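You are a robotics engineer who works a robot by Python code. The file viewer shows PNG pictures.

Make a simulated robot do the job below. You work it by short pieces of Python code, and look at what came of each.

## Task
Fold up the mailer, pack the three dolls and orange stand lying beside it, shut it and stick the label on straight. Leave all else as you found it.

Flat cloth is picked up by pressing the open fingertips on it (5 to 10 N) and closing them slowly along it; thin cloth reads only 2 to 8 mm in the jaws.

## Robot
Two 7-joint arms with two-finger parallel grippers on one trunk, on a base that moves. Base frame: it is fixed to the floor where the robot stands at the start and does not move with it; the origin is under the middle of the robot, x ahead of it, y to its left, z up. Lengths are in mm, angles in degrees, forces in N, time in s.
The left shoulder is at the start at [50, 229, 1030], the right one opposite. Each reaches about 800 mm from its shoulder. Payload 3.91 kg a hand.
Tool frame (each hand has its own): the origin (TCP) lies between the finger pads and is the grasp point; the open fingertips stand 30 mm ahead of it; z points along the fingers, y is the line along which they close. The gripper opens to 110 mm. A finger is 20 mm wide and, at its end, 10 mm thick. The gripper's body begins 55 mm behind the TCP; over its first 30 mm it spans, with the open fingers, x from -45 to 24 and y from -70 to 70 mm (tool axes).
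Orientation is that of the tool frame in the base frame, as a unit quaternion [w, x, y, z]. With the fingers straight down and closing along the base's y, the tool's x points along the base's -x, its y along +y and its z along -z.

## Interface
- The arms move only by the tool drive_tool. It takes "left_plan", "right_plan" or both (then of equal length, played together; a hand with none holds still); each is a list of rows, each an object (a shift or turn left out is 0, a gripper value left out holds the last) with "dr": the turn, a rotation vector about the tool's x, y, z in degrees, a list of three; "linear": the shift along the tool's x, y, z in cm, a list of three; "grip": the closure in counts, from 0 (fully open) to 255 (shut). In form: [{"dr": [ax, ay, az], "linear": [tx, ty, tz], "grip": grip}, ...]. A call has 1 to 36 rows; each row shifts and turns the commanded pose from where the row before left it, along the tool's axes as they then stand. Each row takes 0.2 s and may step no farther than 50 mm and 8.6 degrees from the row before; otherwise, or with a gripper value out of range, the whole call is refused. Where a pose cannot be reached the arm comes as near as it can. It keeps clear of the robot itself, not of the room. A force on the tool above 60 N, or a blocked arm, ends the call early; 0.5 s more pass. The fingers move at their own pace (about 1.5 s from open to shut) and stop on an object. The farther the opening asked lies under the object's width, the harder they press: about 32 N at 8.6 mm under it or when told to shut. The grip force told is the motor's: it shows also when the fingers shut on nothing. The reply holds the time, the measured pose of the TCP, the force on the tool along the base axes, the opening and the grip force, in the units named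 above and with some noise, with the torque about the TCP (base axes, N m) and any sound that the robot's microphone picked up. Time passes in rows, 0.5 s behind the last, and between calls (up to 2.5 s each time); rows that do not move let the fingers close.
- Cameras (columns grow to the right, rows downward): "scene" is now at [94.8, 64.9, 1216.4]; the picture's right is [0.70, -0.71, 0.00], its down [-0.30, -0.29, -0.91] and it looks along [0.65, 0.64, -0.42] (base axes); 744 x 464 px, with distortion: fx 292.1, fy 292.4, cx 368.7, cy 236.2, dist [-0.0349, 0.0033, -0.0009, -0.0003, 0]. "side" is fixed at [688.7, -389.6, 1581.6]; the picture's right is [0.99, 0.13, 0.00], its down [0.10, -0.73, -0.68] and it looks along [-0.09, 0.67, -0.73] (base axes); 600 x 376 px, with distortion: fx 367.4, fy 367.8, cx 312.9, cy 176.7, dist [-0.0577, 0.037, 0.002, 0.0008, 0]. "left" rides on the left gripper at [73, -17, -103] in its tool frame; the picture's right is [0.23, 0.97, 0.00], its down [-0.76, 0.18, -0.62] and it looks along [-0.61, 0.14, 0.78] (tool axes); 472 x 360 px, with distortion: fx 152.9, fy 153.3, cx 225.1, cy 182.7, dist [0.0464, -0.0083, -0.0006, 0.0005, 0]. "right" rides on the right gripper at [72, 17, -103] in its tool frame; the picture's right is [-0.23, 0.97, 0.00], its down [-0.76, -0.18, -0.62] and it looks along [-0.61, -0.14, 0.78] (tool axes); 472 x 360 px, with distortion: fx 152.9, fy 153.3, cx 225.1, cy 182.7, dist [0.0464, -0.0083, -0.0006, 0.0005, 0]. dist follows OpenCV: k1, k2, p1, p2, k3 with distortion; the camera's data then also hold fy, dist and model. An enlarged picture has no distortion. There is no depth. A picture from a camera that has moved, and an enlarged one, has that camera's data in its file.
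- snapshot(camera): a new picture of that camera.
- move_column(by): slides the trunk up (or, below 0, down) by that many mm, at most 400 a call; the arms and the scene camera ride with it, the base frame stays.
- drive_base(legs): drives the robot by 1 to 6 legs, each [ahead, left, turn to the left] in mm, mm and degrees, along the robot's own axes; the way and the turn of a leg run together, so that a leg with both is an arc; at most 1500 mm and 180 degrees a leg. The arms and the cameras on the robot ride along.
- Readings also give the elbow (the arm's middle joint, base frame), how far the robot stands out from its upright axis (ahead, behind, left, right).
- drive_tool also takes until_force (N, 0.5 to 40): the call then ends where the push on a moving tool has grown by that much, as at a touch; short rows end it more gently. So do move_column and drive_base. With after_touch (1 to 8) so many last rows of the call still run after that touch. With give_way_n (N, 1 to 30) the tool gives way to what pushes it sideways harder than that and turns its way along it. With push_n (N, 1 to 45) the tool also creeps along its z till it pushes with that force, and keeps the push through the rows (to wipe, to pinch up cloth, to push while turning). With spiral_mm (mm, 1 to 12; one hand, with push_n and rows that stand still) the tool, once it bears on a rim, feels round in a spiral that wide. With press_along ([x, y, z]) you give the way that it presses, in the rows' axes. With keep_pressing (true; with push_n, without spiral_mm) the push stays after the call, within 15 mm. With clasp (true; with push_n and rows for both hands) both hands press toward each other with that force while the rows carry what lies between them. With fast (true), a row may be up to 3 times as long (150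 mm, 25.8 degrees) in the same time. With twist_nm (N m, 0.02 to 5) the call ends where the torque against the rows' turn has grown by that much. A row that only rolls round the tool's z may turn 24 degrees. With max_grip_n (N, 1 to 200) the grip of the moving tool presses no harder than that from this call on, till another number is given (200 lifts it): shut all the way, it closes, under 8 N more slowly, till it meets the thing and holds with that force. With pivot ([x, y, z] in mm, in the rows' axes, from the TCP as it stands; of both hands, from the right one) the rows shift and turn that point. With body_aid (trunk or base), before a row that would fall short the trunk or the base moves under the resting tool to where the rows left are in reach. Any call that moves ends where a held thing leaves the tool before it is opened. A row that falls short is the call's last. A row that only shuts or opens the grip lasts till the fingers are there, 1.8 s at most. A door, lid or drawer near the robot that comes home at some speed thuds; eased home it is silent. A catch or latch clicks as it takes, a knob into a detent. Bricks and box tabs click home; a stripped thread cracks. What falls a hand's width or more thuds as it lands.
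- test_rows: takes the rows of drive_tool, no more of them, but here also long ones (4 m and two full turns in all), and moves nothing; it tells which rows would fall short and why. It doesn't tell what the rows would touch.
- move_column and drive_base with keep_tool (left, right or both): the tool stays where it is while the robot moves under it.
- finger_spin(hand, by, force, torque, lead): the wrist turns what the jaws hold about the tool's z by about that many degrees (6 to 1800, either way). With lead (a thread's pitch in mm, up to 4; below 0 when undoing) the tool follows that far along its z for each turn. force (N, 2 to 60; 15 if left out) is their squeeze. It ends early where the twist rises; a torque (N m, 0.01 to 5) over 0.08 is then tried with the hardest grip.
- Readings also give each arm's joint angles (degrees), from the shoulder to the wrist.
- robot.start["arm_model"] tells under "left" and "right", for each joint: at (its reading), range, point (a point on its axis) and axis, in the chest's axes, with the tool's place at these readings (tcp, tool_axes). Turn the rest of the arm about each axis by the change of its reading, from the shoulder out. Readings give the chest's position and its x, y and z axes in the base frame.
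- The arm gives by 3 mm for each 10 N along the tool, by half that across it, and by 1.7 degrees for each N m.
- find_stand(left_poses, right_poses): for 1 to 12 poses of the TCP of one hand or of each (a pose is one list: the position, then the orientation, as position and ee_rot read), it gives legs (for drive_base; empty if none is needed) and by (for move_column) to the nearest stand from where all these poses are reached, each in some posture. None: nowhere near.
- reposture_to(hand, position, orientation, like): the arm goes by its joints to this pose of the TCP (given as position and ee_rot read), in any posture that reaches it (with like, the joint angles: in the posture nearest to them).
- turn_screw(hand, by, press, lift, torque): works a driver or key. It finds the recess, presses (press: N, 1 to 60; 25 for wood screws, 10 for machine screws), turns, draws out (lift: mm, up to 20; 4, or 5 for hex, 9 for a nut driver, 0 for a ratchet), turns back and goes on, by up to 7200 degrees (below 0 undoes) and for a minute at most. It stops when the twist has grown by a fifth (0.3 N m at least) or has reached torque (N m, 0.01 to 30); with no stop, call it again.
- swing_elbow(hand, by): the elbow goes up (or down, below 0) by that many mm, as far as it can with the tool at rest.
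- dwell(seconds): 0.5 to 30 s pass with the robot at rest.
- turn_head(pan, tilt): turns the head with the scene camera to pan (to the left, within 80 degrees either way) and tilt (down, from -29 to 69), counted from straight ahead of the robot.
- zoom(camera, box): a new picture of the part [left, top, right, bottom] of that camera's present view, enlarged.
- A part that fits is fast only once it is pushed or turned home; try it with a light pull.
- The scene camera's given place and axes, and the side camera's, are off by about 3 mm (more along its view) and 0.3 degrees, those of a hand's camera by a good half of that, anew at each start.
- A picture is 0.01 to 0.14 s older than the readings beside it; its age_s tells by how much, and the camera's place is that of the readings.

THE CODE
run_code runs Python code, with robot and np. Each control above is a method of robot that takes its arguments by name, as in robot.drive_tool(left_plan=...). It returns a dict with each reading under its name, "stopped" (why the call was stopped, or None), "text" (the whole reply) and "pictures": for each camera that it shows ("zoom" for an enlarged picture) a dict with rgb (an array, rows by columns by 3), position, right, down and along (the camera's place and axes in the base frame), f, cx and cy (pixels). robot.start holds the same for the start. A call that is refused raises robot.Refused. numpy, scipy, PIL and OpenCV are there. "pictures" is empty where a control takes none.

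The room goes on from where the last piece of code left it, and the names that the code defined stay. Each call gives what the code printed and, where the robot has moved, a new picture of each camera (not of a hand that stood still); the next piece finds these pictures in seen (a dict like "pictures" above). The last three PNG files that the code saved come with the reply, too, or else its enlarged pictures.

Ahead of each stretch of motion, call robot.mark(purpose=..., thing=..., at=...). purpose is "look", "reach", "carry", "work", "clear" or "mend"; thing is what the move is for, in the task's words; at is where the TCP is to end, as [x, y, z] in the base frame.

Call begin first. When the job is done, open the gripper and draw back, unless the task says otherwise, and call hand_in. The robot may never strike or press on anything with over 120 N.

Request:
begin()

```text
The code runs in /workdir/runs/start0.
time_s: 0.0
left_position: [322.4, 499.6, 1032.7]
left_ee_rot: [0.0, 0.0, 1.0, 0.001]
left_force: [1.2, -0.1, 0.5]
left_ft_torque: [0.02, 0.0, 0.01]
left_gripper_width: 110.1
left_grasp_force: 0.1
left_joint angles: [18.2, 107.5, 2.2, 98.2, 110.4, -107.6, 8.9]
left_elbow: [39.9, 525.1, 1124.8]
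right_position: [350.0, 30.9, 1099.3]
right_ee_rot: [0.0, 0.0, 1.0, 0.001]
right_force: [-0.6, -0.2, -0.1]
right_ft_torque: [-0.01, 0.04, 0.03]
right_gripper_width: 110.3
right_grasp_force: 0.0
right_joint angles: [114.7, 6.0, -69.8, 85.7, -65.1, 112.6, -90.7]
right_elbow: [329.8, -243.2, 1166.8]
trunk travel left (down, up): [-250.0, 253.0]
robot x, y, heading: [-1.6, -1.7, -0.1]
stands out: [404.0, 295.0, 585.0, 305.0]
chest position: [-0.1, -0.1, 1029.9]
chest axes: [[1.0, 0.0, 0.0], [0.0, 1.0, 0.0], [0.0, 0.0, 1.0]]
head pan, tilt: [44.7, 24.7]
at 0 s; pictures: scene, right, left, side
```

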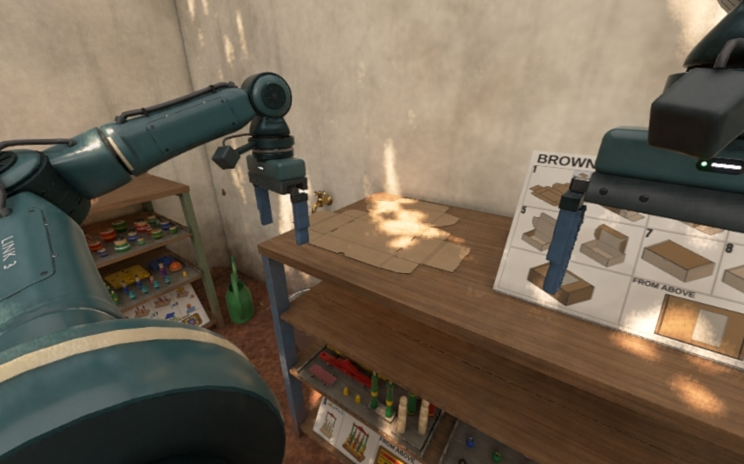

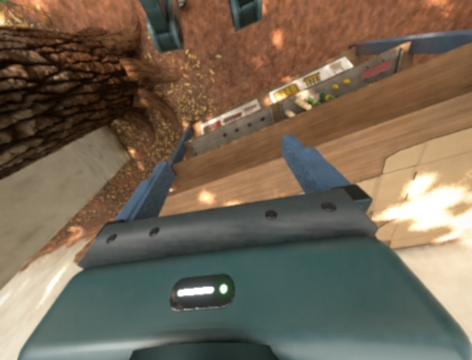

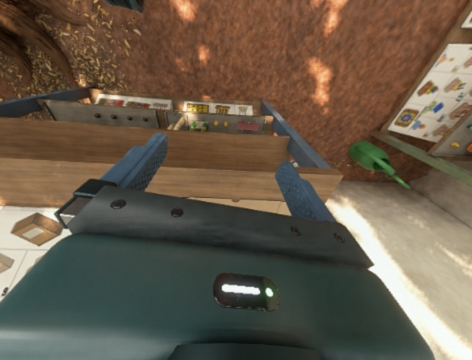

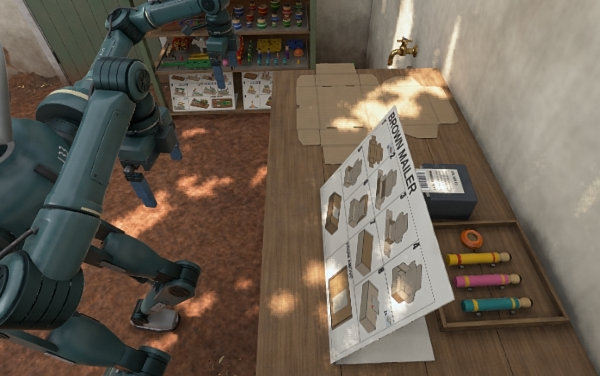

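```python
print(robot.start.keys())
print({k:(v if k!='pictures' else None) for k,v in robot.start.items()})
for k,v in robot.start['pictures'].items():
    print(k,{a:b for a,b in v.items() if a!='rgb'})
z1=robot.zoom(camera='side',box=[300,90,480,376])
z2=robot.zoom(camera='side',box=[280,50,470,190])
z3=robot.zoom(camera='side',box=[400,150,580,340])
```

```text
dict_keys(['stopped', 'text', 'time_s', 'left_position', 'left_ee_rot', 'left_force', 'left_ft_torque', 'left_gripper_width', 'left_grasp_force', 'left_joint angles', 'left_elbow', 'right_position', 'right_ee_rot', 'right_force', 'right_ft_torque', 'right_gripper_width', 'right_grasp_force', 'right_joint angles', 'right_elbow', 'trunk travel left (down, up)', 'robot x, y, heading', 'stands out', 'chest position', 'chest axes', 'head pan, tilt', 'pictures', 'arm_model'])
{'stopped': None, 'text': 'time_s: 0.0\nleft_position: [322.4, 499.6, 1032.7]\nleft_ee_rot: [0.0, 0.0, 1.0, 0.001]\nleft_force: [1.2, -0.1, 0.5]\nleft_ft_torque: [0.02, 0.0, 0.01]\nleft_gripper_width: 110.1\nleft_grasp_force: 0.1\nleft_joint angles: [18.2, 107.5, 2.2, 98.2, 110.4, -107.6, 8.9]\nleft_elbow: [39.9, 525.1, 1124.8]\nright_position: [350.0, 30.9, 1099.3]\nright_ee_rot: [0.0, 0.0, 1.0, 0.001]\nright_force: [-0.6, -0.2, -0.1]\nright_ft_torque: [-0.01, 0.04, 0.03]\nright_gripper_width: 110.3\nright_grasp_force: 0.0\nright_joint angles: [114.7, 6.0, -69.8, 85.7, -65.1, 112.6, -90.7]\nright_elbow: [329.8, -243.2, 1166.8]\ntrunk travel left (down, up): [-250.0, 253.0]\nrobot x, y, heading: [-1.6, -1.7, -0.1]\nstands out: [404.0, 295.0, 585.0, 305.0]\nchest position: [-0.1, -0.1, 1029.9]\nchest axes: [[1.0, 0.0, 0.0], [0.0, 1.0, 0.0], [0.0, 0.0, 1.0]]\nhead pan, tilt: [44.7, 24.7]', 'time_s': 0.0, 'left_position': [322.4, 499.6, 1032.7],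 'left_ee_rot': [0.0, 0.0, 1.0, 0.001], 'left_force': [1.2, -0.1, 0.5], 'left_ft_torque': [0.02, 0.0, 0.01], 'left_gripper_width': 110.1, 'left_grasp_force': 0.1, 'left_joint angles': [18.2, 107.5, 2.2, 98.2, 110.4, -107.6, 8.9], 'left_elbow': [39.9, 525.1, 1124.8], 'right_position': [350.0, 30.9, 1099.3], 'right_ee_rot': [0.0, 0.0, 1.0, 0.001], 'right_force': [-0.6, -0.2, -0.1], 'right_ft_torque': [-0.01, 0.04, 0.03], 'right_gripper_width': 110.3, 'right_grasp_force': 0.0, 'right_joint angles': [114.7, 6.0, -69.8, 85.7, -65.1, 112.6, -90.7], 'right_elbow': [329.8, -243.2, 1166.8], 'trunk travel left (down, up)': [-250.0, 253.0], 'robot x, y, heading': [-1.6, -1.7, -0.1], 'stands out': [404.0, 295.0, 585.0, 305.0], 'chest position': [-0.1, -0.1, 1029.9], 'chest axes': [[1.0, 0.0, 0.0], [0.0, 1.0, 0.0], [0.0, 0.0, 1.0]], 'head pan, tilt': [44.7, 24.7], 'pictures': None, 'arm_model': {'left': {'at': [18.22, 107.5, 2.18, 98.17, 110.39, -107.6, 8.93], 'range': [[-66.0, 170.0], [-23.0, 147.0], [-147.0, 147.0], [2.0, 144.0], [-164.0, 164.0], [-115.0, 115.0], [-172.0, 172.0]], 'point': [[50.0, 164.6, 0.0], [50.0, 229.0, 0.0], [41.3, 317.7, 26.6], [39.6, 524.4, 95.5], [130.8, 529.2, 131.2], [322.9, 499.2, 193.0], [322.9, 499.2, 138.0]], 'axis': [[0.0, -1.0, 0.0], [0.9499, 0.0, 0.3127], [0.094, -0.9537, -0.2856], [0.3341, 0.3005, -0.8934], [-0.9417, 0.1468, -0.3028], [-0.1541, -0.9881, 0.0001], [-0.0005, 0.0002, 1.0]], 'slides': [False, False, False, False, False, False, False], 'tcp': [323.0, 499.2, 3.0], 'tool_axes': [[-1.0, -0.0012, -0.0005], [-0.0012, 1.0, -0.0002], [0.0005, -0.0002, -1.0]]}, 'right': {'at': [114.71, 5.97, -69.81, 85.68, -65.13, 112.58, -90.74], 'range': [[-66.0, 170.0], [-23.0, 147.0], [-147.0, 147.0], [2.0, 144.0], [-164.0, 164.0], [-115.0, 115.0], [-172.0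, 172.0]], 'point': [[50.0, -164.6, 0.0], [50.0, -229.0, 0.0], [134.0, -238.7, 38.7], [329.0, -242.6, 136.0], [348.3, -157.4, 180.7], [350.9, 30.8, 259.2], [350.8, 30.9, 204.2]], 'axis': [[0.0, -1.0, 0.0], [0.4181, 0.0, -0.9084], [0.9035, -0.104, 0.4158], [-0.425, -0.3433, 0.8376], [0.0126, 0.923, 0.3847], [-0.9999, 0.0135, 0.0004], [-0.0004, 0.0008, -1.0]], 'slides': [False, False, False, False, False, False, False], 'tcp': [350.8, 31.0, 69.2], 'tool_axes': [[-1.0, 0.0006, 0.0004], [0.0006, 1.0, 0.0008], [-0.0004, 0.0008, -1.0]]}}}
scene {'position': array([  94.8,   64.9, 1216.4]), 'right': array([ 0.7038, -0.7104,  0.    ]), 'down': array([-0.2968, -0.294 , -0.9085]), 'along': array([ 0.6454,  0.6394, -0.4178]), 'f': 292.1, 'cx': 368.7, 'cy': 236.2, 'fy': 292.4, 'dist': array([-0.0349,  0.0033, -0.0009, -0.0003,  0.    ]), 'model': 'radial', 'age_s': 0.047}
right {'position': array([ 277.6,   47.8, 1203.4]), 'right': array([0.2263, 0.9741, 0.0013]), 'down': array([ 0.7626, -0.1781,  0.6218]), 'along': array([ 0.6059, -0.1397, -0.7832]), 'f': 152.9, 'cx': 225.1, 'cy': 182.7, 'fy': 153.3, 'dist': array([ 0.0464, -0.0083, -0.0006,  0.0005,  0.    ]), 'model': 'radial', 'age_s': 0.02}
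left {'position': array([ 251.6,  481.7, 1137.2]), 'right': array([-2.280e-01,  9.737e-01,  2.000e-04]), 'down': array([0.7614, 0.1781, 0.6233]), 'along': array([ 0.6069,  0.1423, -0.7819]), 'f': 152.9, 'cx': 225.1, 'cy': 182.7, 'fy': 153.3, 'dist': array([ 0.0464, -0.0083, -0.0006,  0.0005,  0.    ]), 'model': 'radial', 'age_s': 0.036}
side {'position': array([ 688.7, -389.6, 1581.6]), 'right': array([0.9911, 0.1335, 0.    ]), 'down': array([ 0.0978, -0.7259, -0.6808]), 'along': array([-0.0909,  0.6747, -0.7325]), 'f': 367.4, 'cx': 312.9, 'cy': 176.7, 'fy': 367.8, 'dist': array([-0.0577,  0.037 ,  0.002 ,  0.0008,  0.    ]), 'model': 'radial', 'age_s': 0.081}
at 0 s; pictures: 002_zoom.png, 003_zoom.png, 004_zoom.png
```

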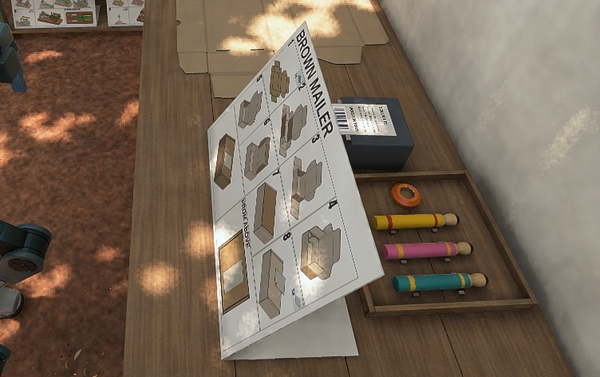

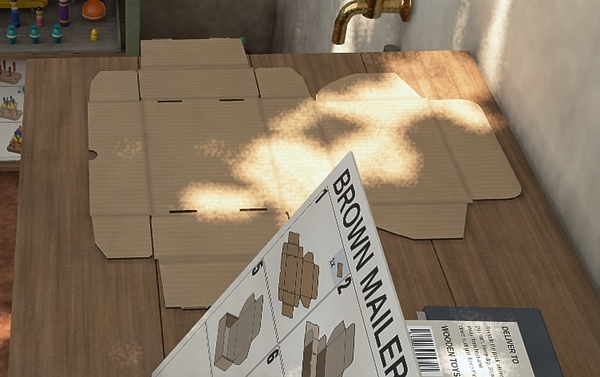

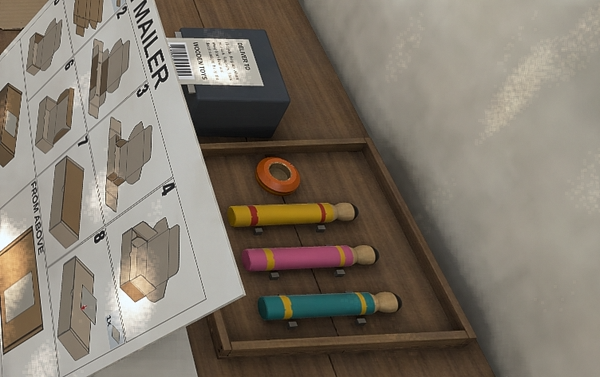

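```python
z1=robot.zoom(camera='scene',box=[490,140,744,370])
z2=robot.zoom(camera='scene',box=[295,180,485,290])
z3=robot.zoom(camera='side',box=[315,100,460,250])
for z in (z1,z2,z3):
    print({a:(b if a!='rgb' else b.shape) for a,b in z['pictures']['zoom'].items()})
```

```text
{'position': array([  94.8,   64.9, 1216.4]), 'right': array([ 0.7038, -0.7104,  0.    ]), 'down': array([-0.2968, -0.294 , -0.9085]), 'along': array([ 0.6454,  0.6394, -0.4178]), 'f': 552.5, 'cx': -26.9, 'cy': 191.4, 'age_s': 0.047, 'rgb': (462, 744, 3)}
{'position': array([  94.8,   64.9, 1216.4]), 'right': array([ 0.7038, -0.7104,  0.    ]), 'down': array([-0.2968, -0.294 , -0.9085]), 'along': array([ 0.6454,  0.6394, -0.4178]), 'f': 1137.3, 'cx': 287.8, 'cy': 235.2, 'age_s': 0.047, 'rgb': (462, 744, 3)}
{'position': array([ 688.7, -389.6, 1581.6]), 'right': array([0.9911, 0.1335, 0.    ]), 'down': array([ 0.0978, -0.7259, -0.6808]), 'along': array([-0.0909,  0.6747, -0.7325]), 'f': 914.2, 'cx': 112.3, 'cy': 193.1, 'age_s': 0.081, 'rgb': (377, 600, 3)}
at 0 s; pictures: 005_zoom.png, 006_zoom.png, 007_zoom.png
```

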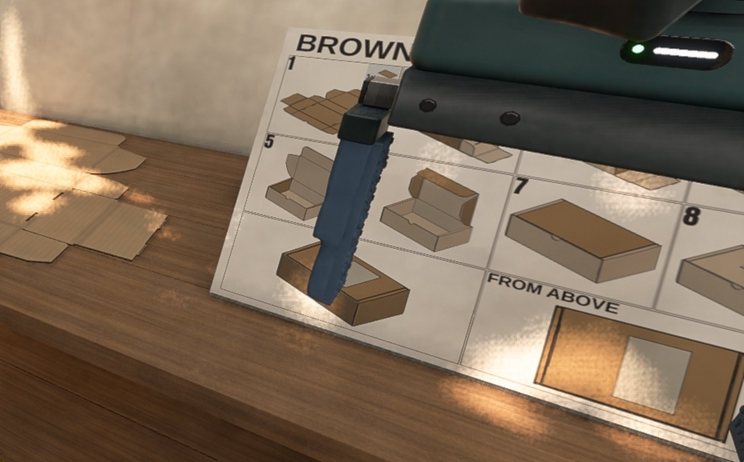

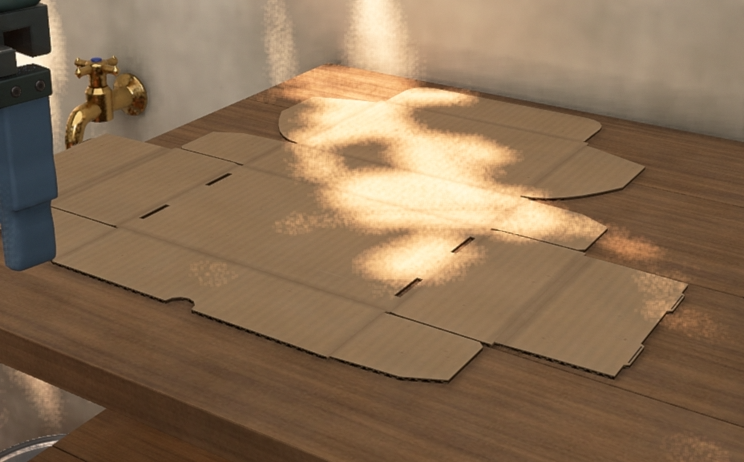

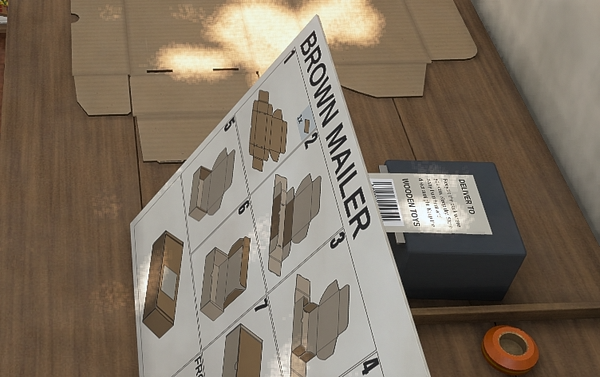

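```python
import cv2
from PIL import Image
from scipy.spatial.transform import Rotation as R
def camK(c):
    return np.array([[c['f'],0,c['cx']],[0,c.get('fy',c['f']),c['cy']],[0,0,1.]]), np.array(c.get('dist',np.zeros(5)),float)
def camR(c): return np.array([c['right'],c['down'],c['along']],float)
def ray(c,uv):
    K,d=camK(c)
    p=cv2.undistortPoints(np.array(uv,float).reshape(-1,1,2),K,d).reshape(-1,2)
    v=np.c_[p,np.ones(len(p))]@camR(c)
    v/=np.linalg.norm(v,axis=1)[:,None]
    return v[0] if np.ndim(uv)==1 else v
def proj(c,P):
    K,d=camK(c)
    P=np.array(P,float); one=P.ndim==1
    q=(P.reshape(-1,3)-c['position'])@camR(c).T
    x=q[:,0]/q[:,2]; y=q[:,1]/q[:,2]; r2=x*x+y*y
    rad=1+d[0]*r2+d[1]*r2**2+d[4]*r2**3
    xd=x*rad+2*d[2]*x*y+d[3]*(r2+2*x*x); yd=y*rad+d[2]*(r2+2*y*y)+2*d[3]*x*y
    o=np.c_[K[0,0]*xd+K[0,2],K[1,1]*yd+K[1,2]]
    o[q[:,2]<=0]=-1e4
    return o[0] if one else o
def onz(c,uv,z):
    v=ray(c,uv); p=np.array(c['position'])
    if v.ndim==1: return p+v*(z-p[2])/v[2]
    return p+v*((z-p[2])/v[:,2])[:,None]
def tri(*obs):
    A=np.zeros((3,3));b=np.zeros(3)
    for c,uv in obs:
        v=ray(c,uv); M=np.eye(3)-np.outer(v,v); A+=M; b+=M@c['position']
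    P=np.linalg.solve(A,b)
    err=[np.linalg.norm(np.cross(P-c['position'],ray(c,uv))) for c,uv in obs]
    return P.round(1),np.round(err,1)
def Z(cam,box):
    return robot.zoom(camera=cam,box=[int(b) for b in box])['pictures']['zoom']
def rect(c,o,u,v,W,H):
    # pixel (i,j) -> o+u*i+v*j
    jj,ii=np.mgrid[0:H,0:W]
    P=np.array(o)[None,:]+ii.reshape(-1,1)*np.array(u)[None,:]+jj.reshape(-1,1)*np.array(v)[None,:]
    uv=proj(c,P).astype(np.float32)
    return cv2.remap(np.ascontiguousarray(c['rgb']),uv[:,0].reshape(H,W),uv[:,1].reshape(H,W),cv2.INTER_CUBIC)
def save(a,n): Image.fromarray(np.ascontiguousarray(a)).save(n)
S0=robot.start['pictures']
zs=z2['pictures']['zoom']
zd=Z('side',[280,50,470,190])
print({a:b for a,b in zd.items() if a!='rgb'})
for n,a,b in [('slotRfront near',(397,295),(168,211)),('slotR rear far',(472,238),(268,209)),('slotL front near',(142,217),(157,101)),('slot L rear far',(230,174),(243,100)),('notch',(180,301),(96,154)),('table corner',(331,64),(468,51))]:
    print(n,tri((zs,a),(zd,b)))
print('board tl',tri((S0['scene'],(532,150)),(S0['side'],(394.5,106.5))))
print('board bl',tri((S0['scene'],(494,290)),(S0['side'],(320.5,188))))
print('table fl',tri((S0['scene'],(258,246)),(S0['side'],(273,71))))
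```

```text
{'position': array([ 688.7, -389.6, 1581.6]), 'right': array([0.9911, 0.1335, 0.    ]), 'down': array([ 0.0978, -0.7259, -0.6808]), 'along': array([-0.0909,  0.6747, -0.7325]), 'f': 973.8, 'cx': 132.7, 'cy': 341.1, 'age_s': 0.081}
slotRfront near (array([612.9, 476.5, 868.8]), array([2.1, 2.1]))
slotR rear far (array([726.3, 499.5, 865.2]), array([2., 2.]))
slotL front near (array([574.5, 693.7, 869.7]), array([1.6, 1.6]))
slot L rear far (array([684.9, 715.7, 867. ]), array([1.9, 1.9]))
notch (array([513.1, 577.5, 864.7]), array([1.8, 1.8]))
table corner (array([988.6, 882.5, 864.5]), array([1.8, 1.8]))
board tl (array([ 773.6,  256.9, 1125.4]), array([3.9, 3.9]))
board bl (array([624.9, 229.5, 869.1]), array([0.3, 0.3]))
table fl (array([384.2, 774.7, 863.9]), array([1.1, 1.1]))
at 0 s; pictures: 008_zoom.png
```

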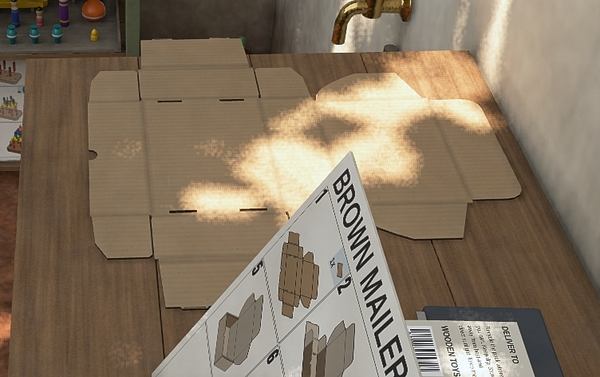

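```python
def mosaic(cam,boxes,o,u,v,W,H,base=None):
    out=np.zeros((H,W,3),np.uint8) if base is None else rect(base,o,u,v,W,H)
    jj,ii=np.mgrid[0:H,0:W]
    P=np.array(o)[None,:]+ii.reshape(-1,1)*np.array(u)[None,:]+jj.reshape(-1,1)*np.array(v)[None,:]
    for b in boxes:
        c=Z(cam,b) if not isinstance(b,dict) else b
        uv=proj(c,P); h,w=c['rgb'].shape[:2]
        m=((uv[:,0]>2)&(uv[:,0]<w-3)&(uv[:,1]>2)&(uv[:,1]<h-3)).reshape(H,W)
        r=rect(c,o,u,v,W,H); out[m]=r[m]
    return out
bl=np.array([624.9,229.5,869.1]); tl=np.array([773.6,256.9,1125.4])
br=onz(S0['side'],(331,364),869.1); print(br)
e1=(br-bl); L=np.linalg.norm(e1); e1/=L; e2=bl-tl; H=np.linalg.norm(e2); e2/=H; print(L,H,e1@e2,e1)
boxes=[[x,y,x+100,y+63] for y in range(100,330,55) for x in (310,370)]+[[310,313,410,376]]
s=0.35
im=mosaic('side',boxes,tl-10*e1-10*e2,e1*s,e2*s,int((L+20)/s),int((H+20)/s),S0['side'])
save(im,'board.png')
```

```text
[ 694.30984842 -186.83160701  869.1       ]
422.0778767662639 297.5771160556538 0.008648370765484675 [ 0.16444797 -0.98638576  0.        ]
Traceback (most recent call last):
  File "code4", line 17, in <module>
    im=mosaic('side',boxes,tl-10*e1-10*e2,e1*s,e2*s,int((L+20)/s),int((H+20)/s),S0['side'])
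  File "code4", line 7, in mosaic
    c=Z(cam,b) if not isinstance(b,dict) else b
      ~^^^^^^^
  File "code3", line 36, in Z
    return robot.zoom(camera=cam,box=[int(b) for b in box])['pictures']['zoom']
           ~~~~~~~~~~^^^^^^^^^^^^^^^^^^^^^^^^^^^^^^^^^^^^^^
Refused: 383 is not a number from 0 to 376
at 0 s; pictures: 014_zoom.png, 015_zoom.png, 016_zoom.png
```

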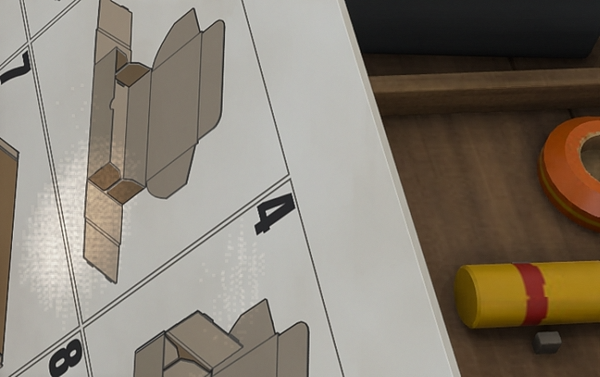

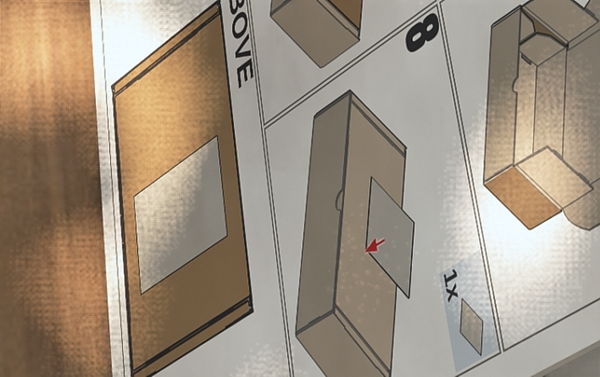

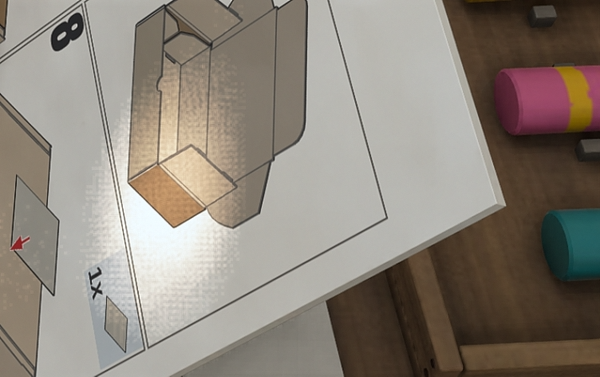

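```python
boxes=[Z('side',[x,y,x+100,y+63]) for y in (100,150,200,250,300,313) for x in (310,365)]
s=0.25
im=mosaic('side',boxes,tl-10*e1-10*e2,e1*s,e2*s,int((L+20)/s),int((H+20)/s),S0['side'])
save(im[:,:900],'board1.png');save(im[:,860:],'board2.png')
```

```text
at 0 s; pictures: board1.png, board2.png
```

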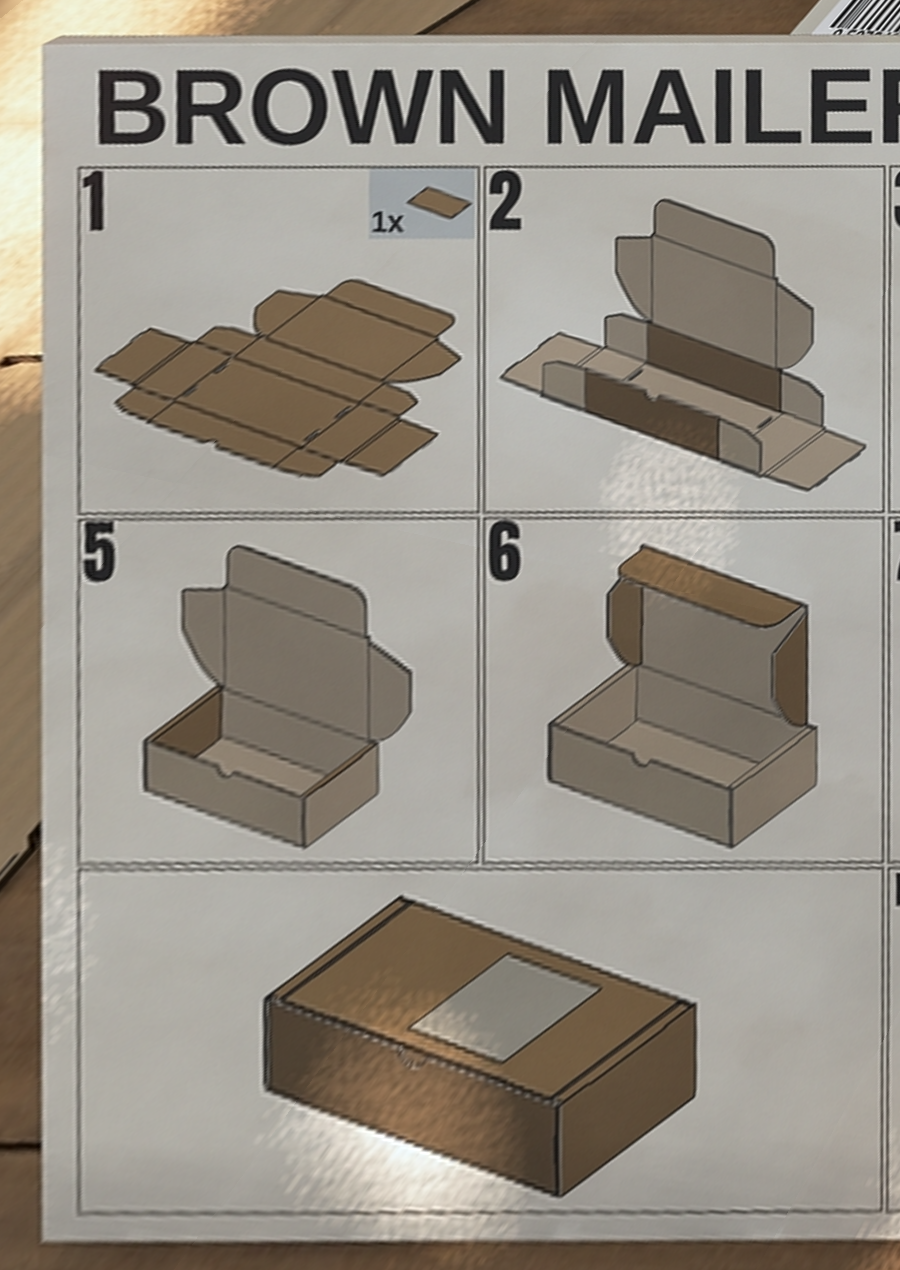

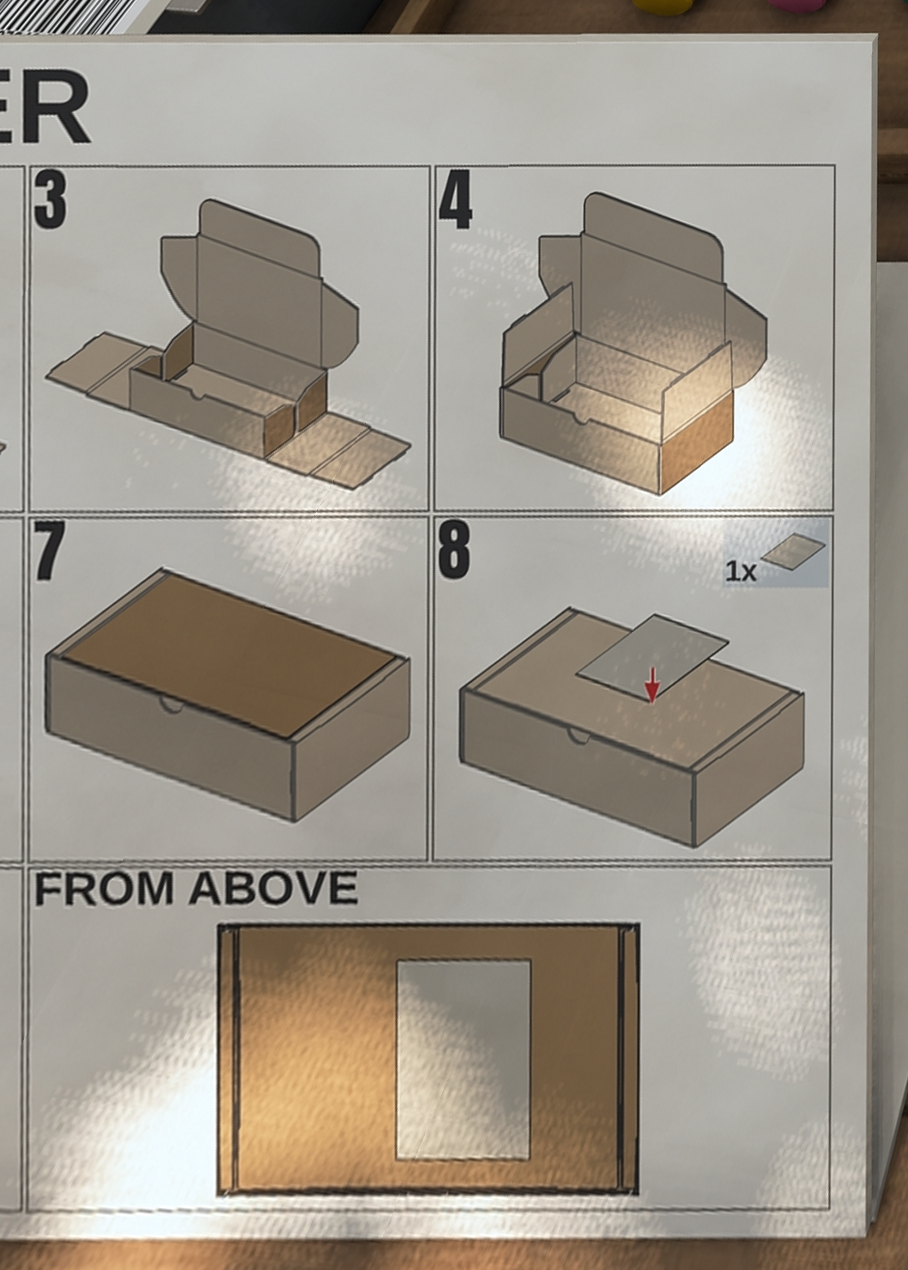

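```python
th=np.radians(10.2)
ex=np.array([np.cos(th),np.sin(th),0]); ey=np.array([-np.sin(th),np.cos(th),0]); ez=np.array([0,0,1.])
C0=np.array([650,596,868.])
sb=[Z('side',[x,y,x+100,y+63]) for y in (50,85,120) for x in (285,370)]
cb=[Z('scene',[x,y,x+124,y+77]) for y in (180,210) for x in (290,360)]
s=0.6
# picture: up = +ex (away from robot), right = -ey
def topview(cams,C,x0,x1,y0,y1,s,z=None,base=None,grid=50):
    o=C+ex*x1+ey*y1
    if z is not None: o=o.copy(); o[2]=z
    W=int((y1-y0)/s);H=int((x1-x0)/s)
    im=mosaic(None,cams,o,-ey*s,-ex*s,W,H,base)
    if grid:
        for x in range(int(np.ceil(x0/grid))*grid,int(x1)+1,grid):
            j=int(round((x1-x)/s)); cv2.line(im,(0,j),(12,j),(0,255,255),1); cv2.putText(im,str(x),(14,j+4),0,0.4,(0,255,255),1)
            for y in range(int(np.ceil(y0/grid))*grid,int(y1)+1,grid):
                i=int(round((y1-y)/s)); cv2.drawMarker(im,(i,j),(0,255,255),cv2.MARKER_CROSS,5,1)
        for y in range(int(np.ceil(y0/grid))*grid,int(y1)+1,grid):
            i=int(round((y1-y)/s)); cv2.putText(im,str(y),(i-12,14),0,0.4,(0,255,255),1)
    return im
save(topview(sb,C0,-240,420,-300,300,s,base=S0['side']),'top_side.png')
save(topview(cb,C0,-240,420,-300,300,s,base=S0['scene']),'top_scene.png')
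```

```text
at 0 s; pictures: top_side.png, top_scene.png
```

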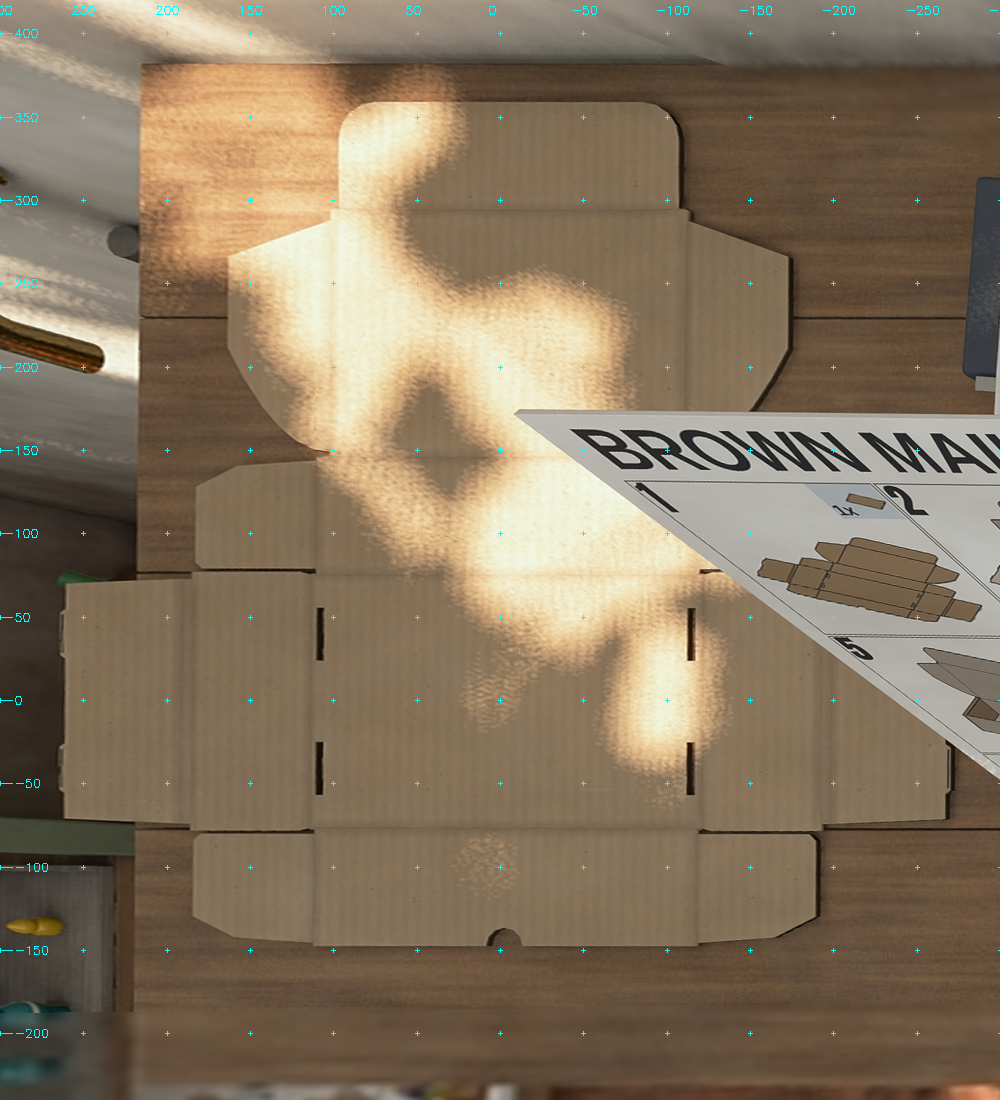

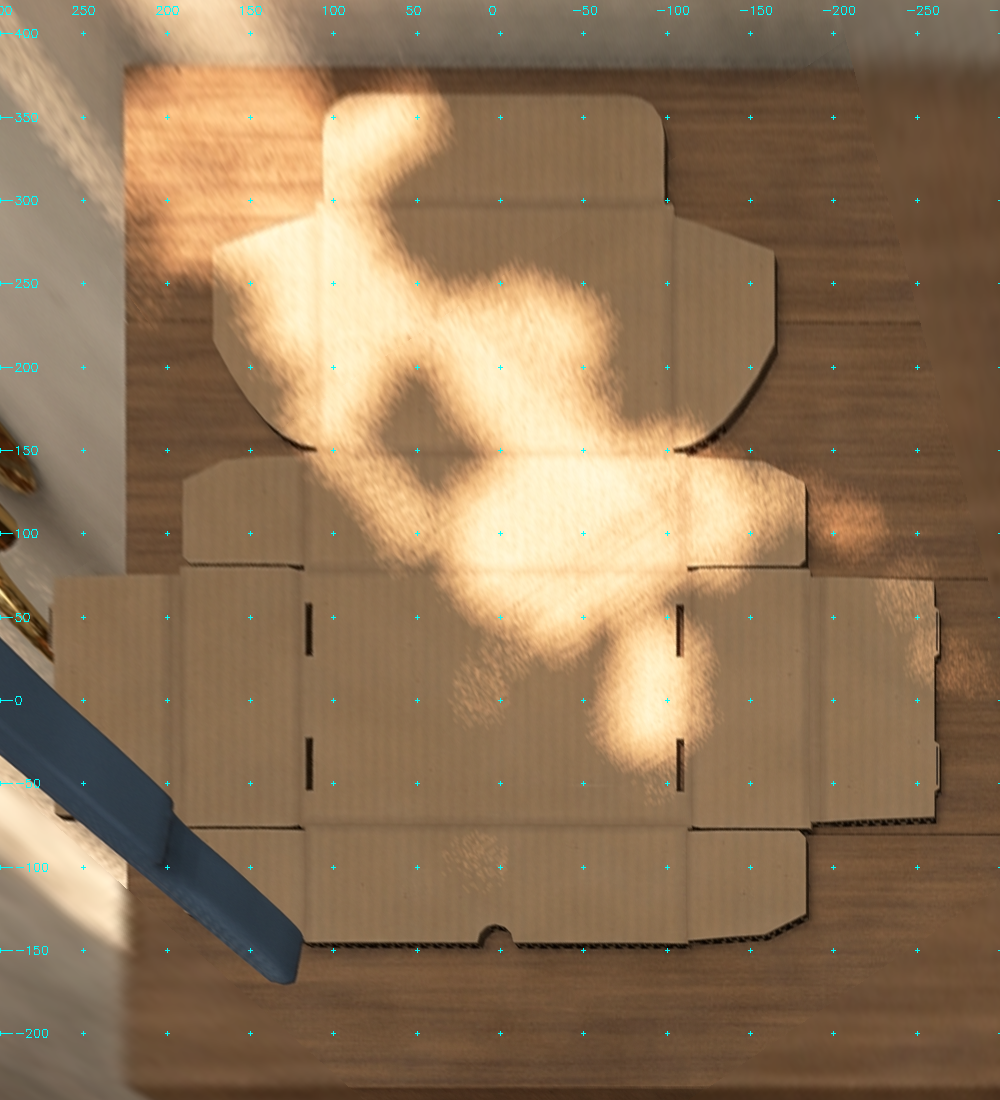

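```python
a=Z('scene',[240,170,340,260]); b=Z('scene',[370,225,494,290]); c=Z('scene',[520,220,610,305])
```

```text
at 0 s; pictures: 039_zoom.png, 040_zoom.png, 041_zoom.png
```

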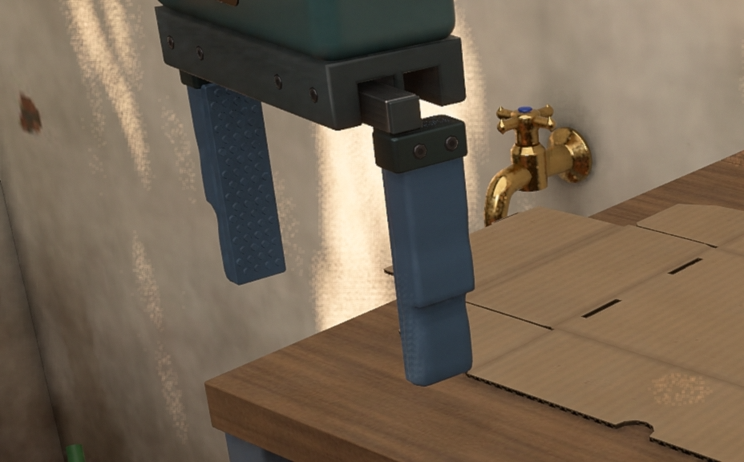

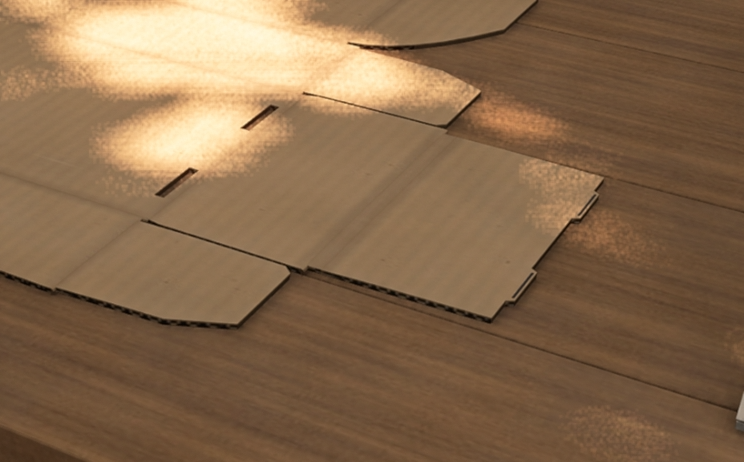

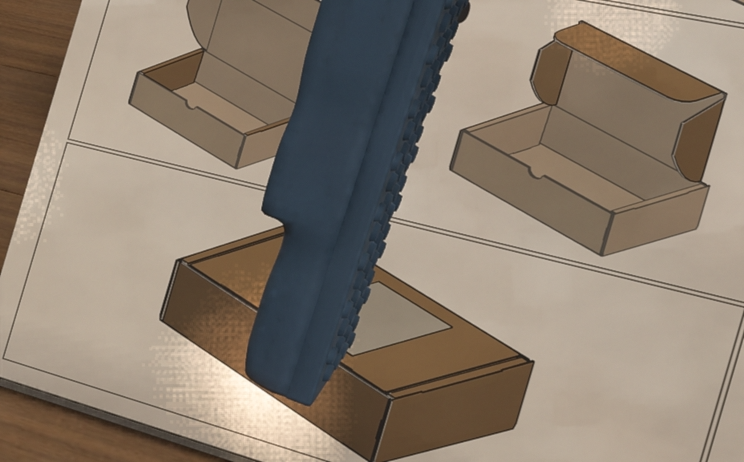

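```python
a=Z('side',[110,110,210,220]); b=Z('side',[170,0,270,100]); c=Z('left',[90,120,350,240])
```

```text
at 0 s; pictures: 042_zoom.png, 043_zoom.png, 044_zoom.png
```

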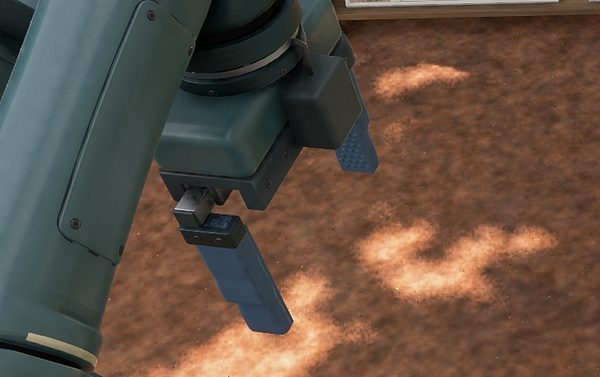

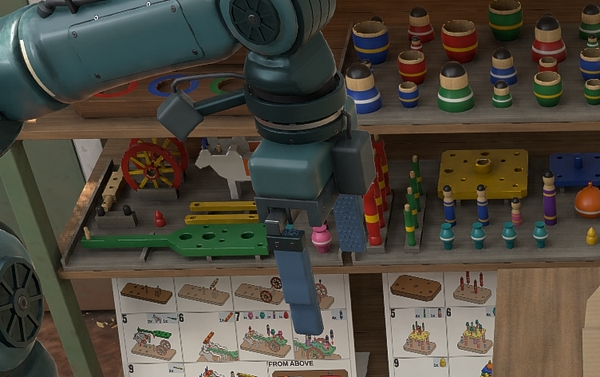

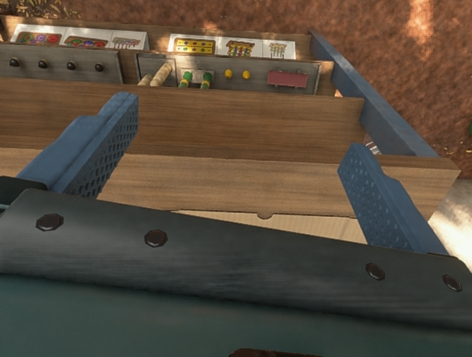

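```python
TZ=865.
def toB(P): 
    d=np.array(P,float)-np.array([C0[0],C0[1],TZ]); return np.stack([d@ex,d@ey,d@ez],-1)
def toW(p):
    p=np.array(p,float); return np.array([C0[0],C0[1],TZ])+p[...,0:1]*ex+p[...,1:2]*ey+p[...,2:3]*ez
a=Z('side',[20,180,260,376]); 
c=S0['side']
for uv in [(200,272),(166,360),(180,318)]:
    v=ray(c,uv)
    for y in (130,-130):
        print(uv,y,(c['position']+v*(y-c['position'][1])/v[1]).round())
b=Z('right',[110,0,290,90])
zl=Z('side',[400,155,500,225])
print({k:v for k,v in zl.items() if k!='rgb'})
```

```text
(200, 272) 130 [253. 130. 517.]
(200, 272) -130 [ 471. -130. 1049.]
(166, 360) 130 [-224.  130. -628.]
(166, 360) -130 [ 233. -130.  478.]
(180, 318) 130 [ 60. 130.  75.]
(180, 318) -130 [ 374. -130.  829.]
{'position': array([ 688.7, -389.6, 1581.6]), 'right': array([0.9911, 0.1335, 0.    ]), 'down': array([ 0.0978, -0.7259, -0.6808]), 'along': array([-0.0909,  0.6747, -0.7325]), 'f': 1954.8, 'cx': -436.1, 'cy': 117.7, 'age_s': 0.081}
at 0 s; pictures: 045_zoom.png, 046_zoom.png, 047_zoom.png
```

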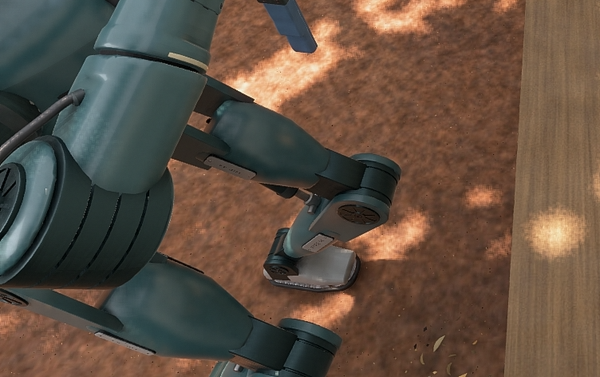

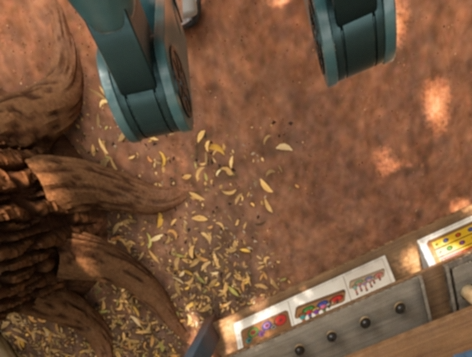

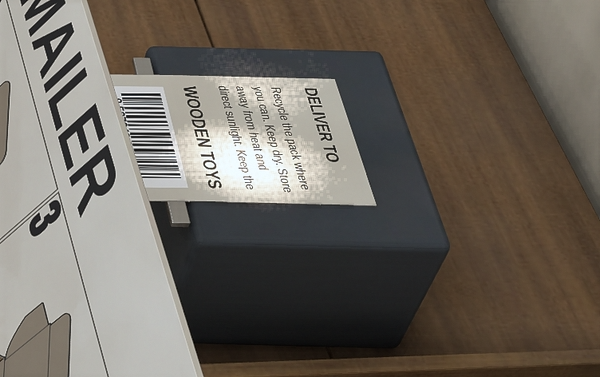

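```python
pb=onz(zl,(402,346),TZ); print('disp bottom corner',toB(pb).round())
for h in (60,70,80,90,100):
    print(h,toB(onz(zl,(449,246),TZ+h)).round())
for h in (85,):
    for n,uv in [('rear L',(380,52)),('front L',(148,48)),('front R',(188,248)),('lab rear L',(334,79)),('lab rear R',(377,206)),('lab L at board',(110,74)),('lab R at board',(146,201))]:
        print(n,toB(onz(zl,uv,TZ+h)).round())
c=S0['side']
for n,uv,h in [('board rear foot R',(434,361),0),('board front foot R',(331,364),0),('board top R',(455,299),260),('tray near front',(440,327),20),('tray near back',(571,319),20),('tray far back',(516,220),20),('teal',(495,305),20),('pink',(488,281),20),('yellow',(478,259),20),('stand',(472,238),15)]:
    print(n,toB(onz(c,uv,TZ+h)).round())
print('board',toB(bl).round(),toB(tl).round())
tb=[Z('side',[x,y,x+100,y+63]) for y in (155,205,255,290) for x in (400,480)]
save(topview(tb,C0,-240,420,-900,-240,0.7,z=TZ+20,base=S0['side']),'top_tray.png')
```

```text
disp bottom corner [ 265. -469.    0.]
60 [ 269. -460.   60.]
70 [ 263. -468.   70.]
80 [ 257. -475.   80.]
90 [ 251. -483.   90.]
100 [ 245. -491.  100.]
rear L [ 262. -366.   85.]
front L [ 158. -359.   85.]
front R [ 145. -476.   85.]
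lab rear L [ 236. -382.   85.]
lab rear R [ 231. -457.   85.]
lab L at board [ 136. -374.   85.]
lab R at board [ 134. -450.   85.]
board rear foot R [  94. -781.    0.]
board front foot R [ -95. -777.    0.]
board top R [  58. -779.  260.]
tray near front [ 115. -728.   20.]
tray near back [ 374. -726.   20.]
tray far back [ 365. -490.   20.]
teal [ 236. -691.   20.]
pink [ 241. -640.   20.]
yellow [ 238. -588.   20.]
stand [ 246. -531.   15.]
board [ -90. -356.    4.] [  62. -356.  260.]
at 0 s; pictures: top_tray.png
```

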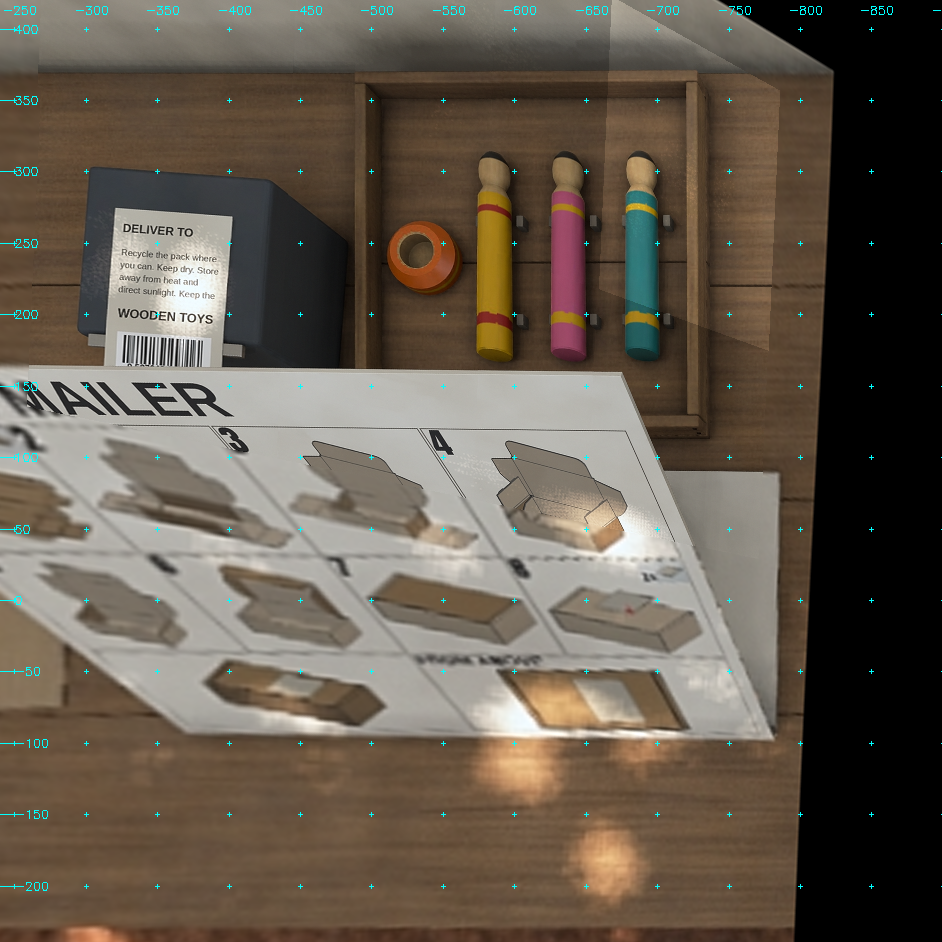

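```python
c=S0['side']
print('shelf feet',toB(onz(c,(175,112),0)).round(),toB(onz(c,(270,110),0)).round())
print('shelf leg scene',toB(onz(S0['scene'],(222,325),0)).round(), 'can',toB(onz(S0['scene'],(240,322),0)).round())
print('tap',toB(tri((S0['scene'],(314,207)),(S0['side'],(390,64)))[0]).round())
cr=S0['right']
print('table right front corner',toB(onz(cr,(175,172),TZ)).round(),toB(onz(cr,(170,165),TZ)).round())
print('tree base',toB(onz(cr,(140,85),0)).round(),toB(onz(cr,(130,55),0)).round(),toB(onz(cr,(135,110),0)).round(),'root',toB(onz(cr,(180,77),0)).round())
print('robot',toB([0,0,TZ]).round())
AM=robot.start['arm_model']
def fk(hand,q):
    m=AM[hand]; Rm=np.eye(3); t=np.zeros(3); pts=[]; axs=[]
    for i in range(7):
        p=Rm@np.array(m['point'][i])+t; a=Rm@np.array(m['axis'][i]); a/=np.linalg.norm(a)
        pts.append(p); axs.append(a)
        Ri=R.from_rotvec(a*np.radians(q[i]-m['at'][i])).as_matrix()
        Rm=Ri@Rm; t=Ri@(t-p)+p
    T=R.from_matrix(np.array(m['tool_axes']).T).as_matrix()
    return Rm@np.array(m['tcp'])+t, Rm@T, np.array(pts), np.array(axs)
print(fk('left',AM['left']['at'])[:2])
for h in AM:
    p=np.array(AM[h]['point']); print(h,np.linalg.norm(p[3]-p[1]),np.linalg.norm(p[5]-p[3]))
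print(robot.find_stand(left_poses=[list(toW([0,50,33]))+[0,-0.0889,0.996,0]],right_poses=[list(toW([110,-130,33]))+[0,-0.0889,0.996,0]])['text'])
```

```text
shelf feet [-1025.  1163.  -865.] [-348. 1151. -865.]
shelf leg scene [ -22. 1077. -865.] can [  57. 1011. -865.]
tap [ 267.  488. -107.]
table right front corner [-303. -688.    0.] [-326. -687.    0.]
tree base [ -554. -1040.  -865.] [-690. -987. -865.] [ -452. -1181.  -865.] root [-490. -775. -865.]
robot [-745. -471.    0.]
(array([323. , 499.2,   3. ]), array([[-9.99999155e-01, -1.19994896e-03,  5.00119567e-04],
       [-1.20004896e-03,  9.99999260e-01, -1.99699827e-04],
       [-4.99879568e-04, -2.00299827e-04, -9.99999855e-01]]))
left 310.62770320755357 300.66622690285647
right 310.6798352001623 300.6749241290334
legs: [[150.0, 375.0, 0.0], [0.0, 0.0, 30.0]]
by: 0.0
at 0 s; pictures: scene, side
```

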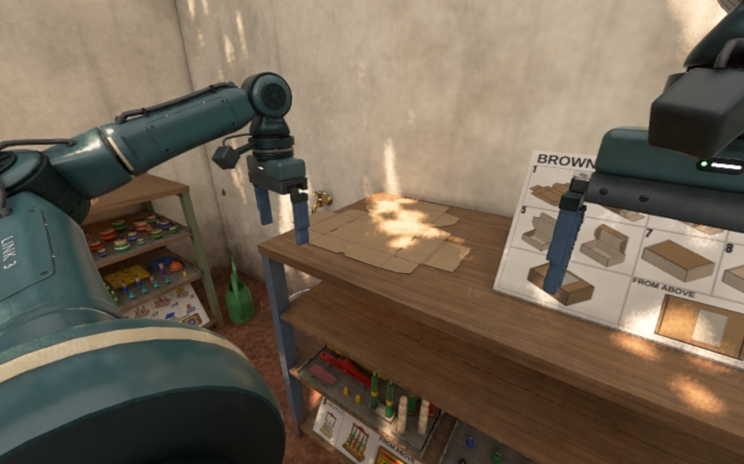

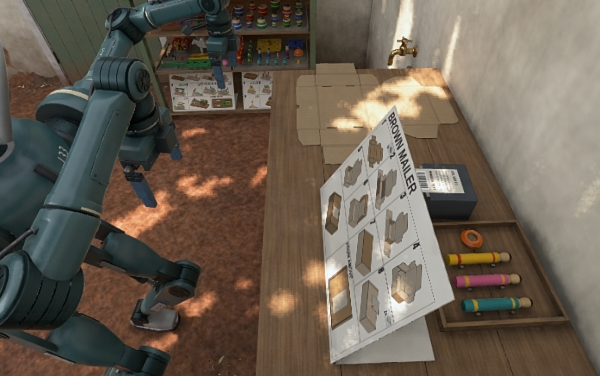

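```python
robot.mark(purpose='reach',thing='mailer',at=[float(v) for v in toW([0,50,33])])
r=robot.move_column(by=190)
print(r['text'])
a=Z('side',[20,180,260,376]); b=Z('right',[110,0,290,90])
```

```text
time_s: 3.0
left_position: [322.5, 499.3, 1222.7]
left_ee_rot: [0.0, 0.0, 1.0, 0.001]
left_force: [0.1, -0.9, -0.2]
left_ft_torque: [0.0, 0.02, -0.01]
left_gripper_width: 110.1
left_grasp_force: 0.1
left_joint angles: [18.1, 107.7, 2.3, 98.1, 110.6, -107.6, 8.8]
left_elbow: [40.0, 524.4, 1315.5]
right_position: [351.4, 29.6, 1289.0]
right_ee_rot: [0.0, 0.0, 1.0, 0.001]
right_force: [-1.0, -0.5, 1.1]
right_ft_torque: [-0.04, 0.01, -0.01]
right_gripper_width: 110.3
right_grasp_force: 0.0
right_joint angles: [114.9, 6.0, -69.9, 85.5, -65.0, 112.6, -90.9]
right_elbow: [329.2, -242.5, 1355.9]
trunk travel left (down, up): [-440.0, 63.0]
robot x, y, heading: [-1.6, -1.7, -0.1]
stands out: [404.0, 295.0, 585.0, 305.0]
chest position: [1.2, -0.6, 1217.9]
chest axes: [[1.0, 0.0, 0.0], [0.0, 1.0, 0.0], [0.0, 0.0, 1.0]]
head pan, tilt: [44.7, 24.7]
at 3 s; pictures: scene, right, left, side, 059_zoom.png, 060_zoom.png
```

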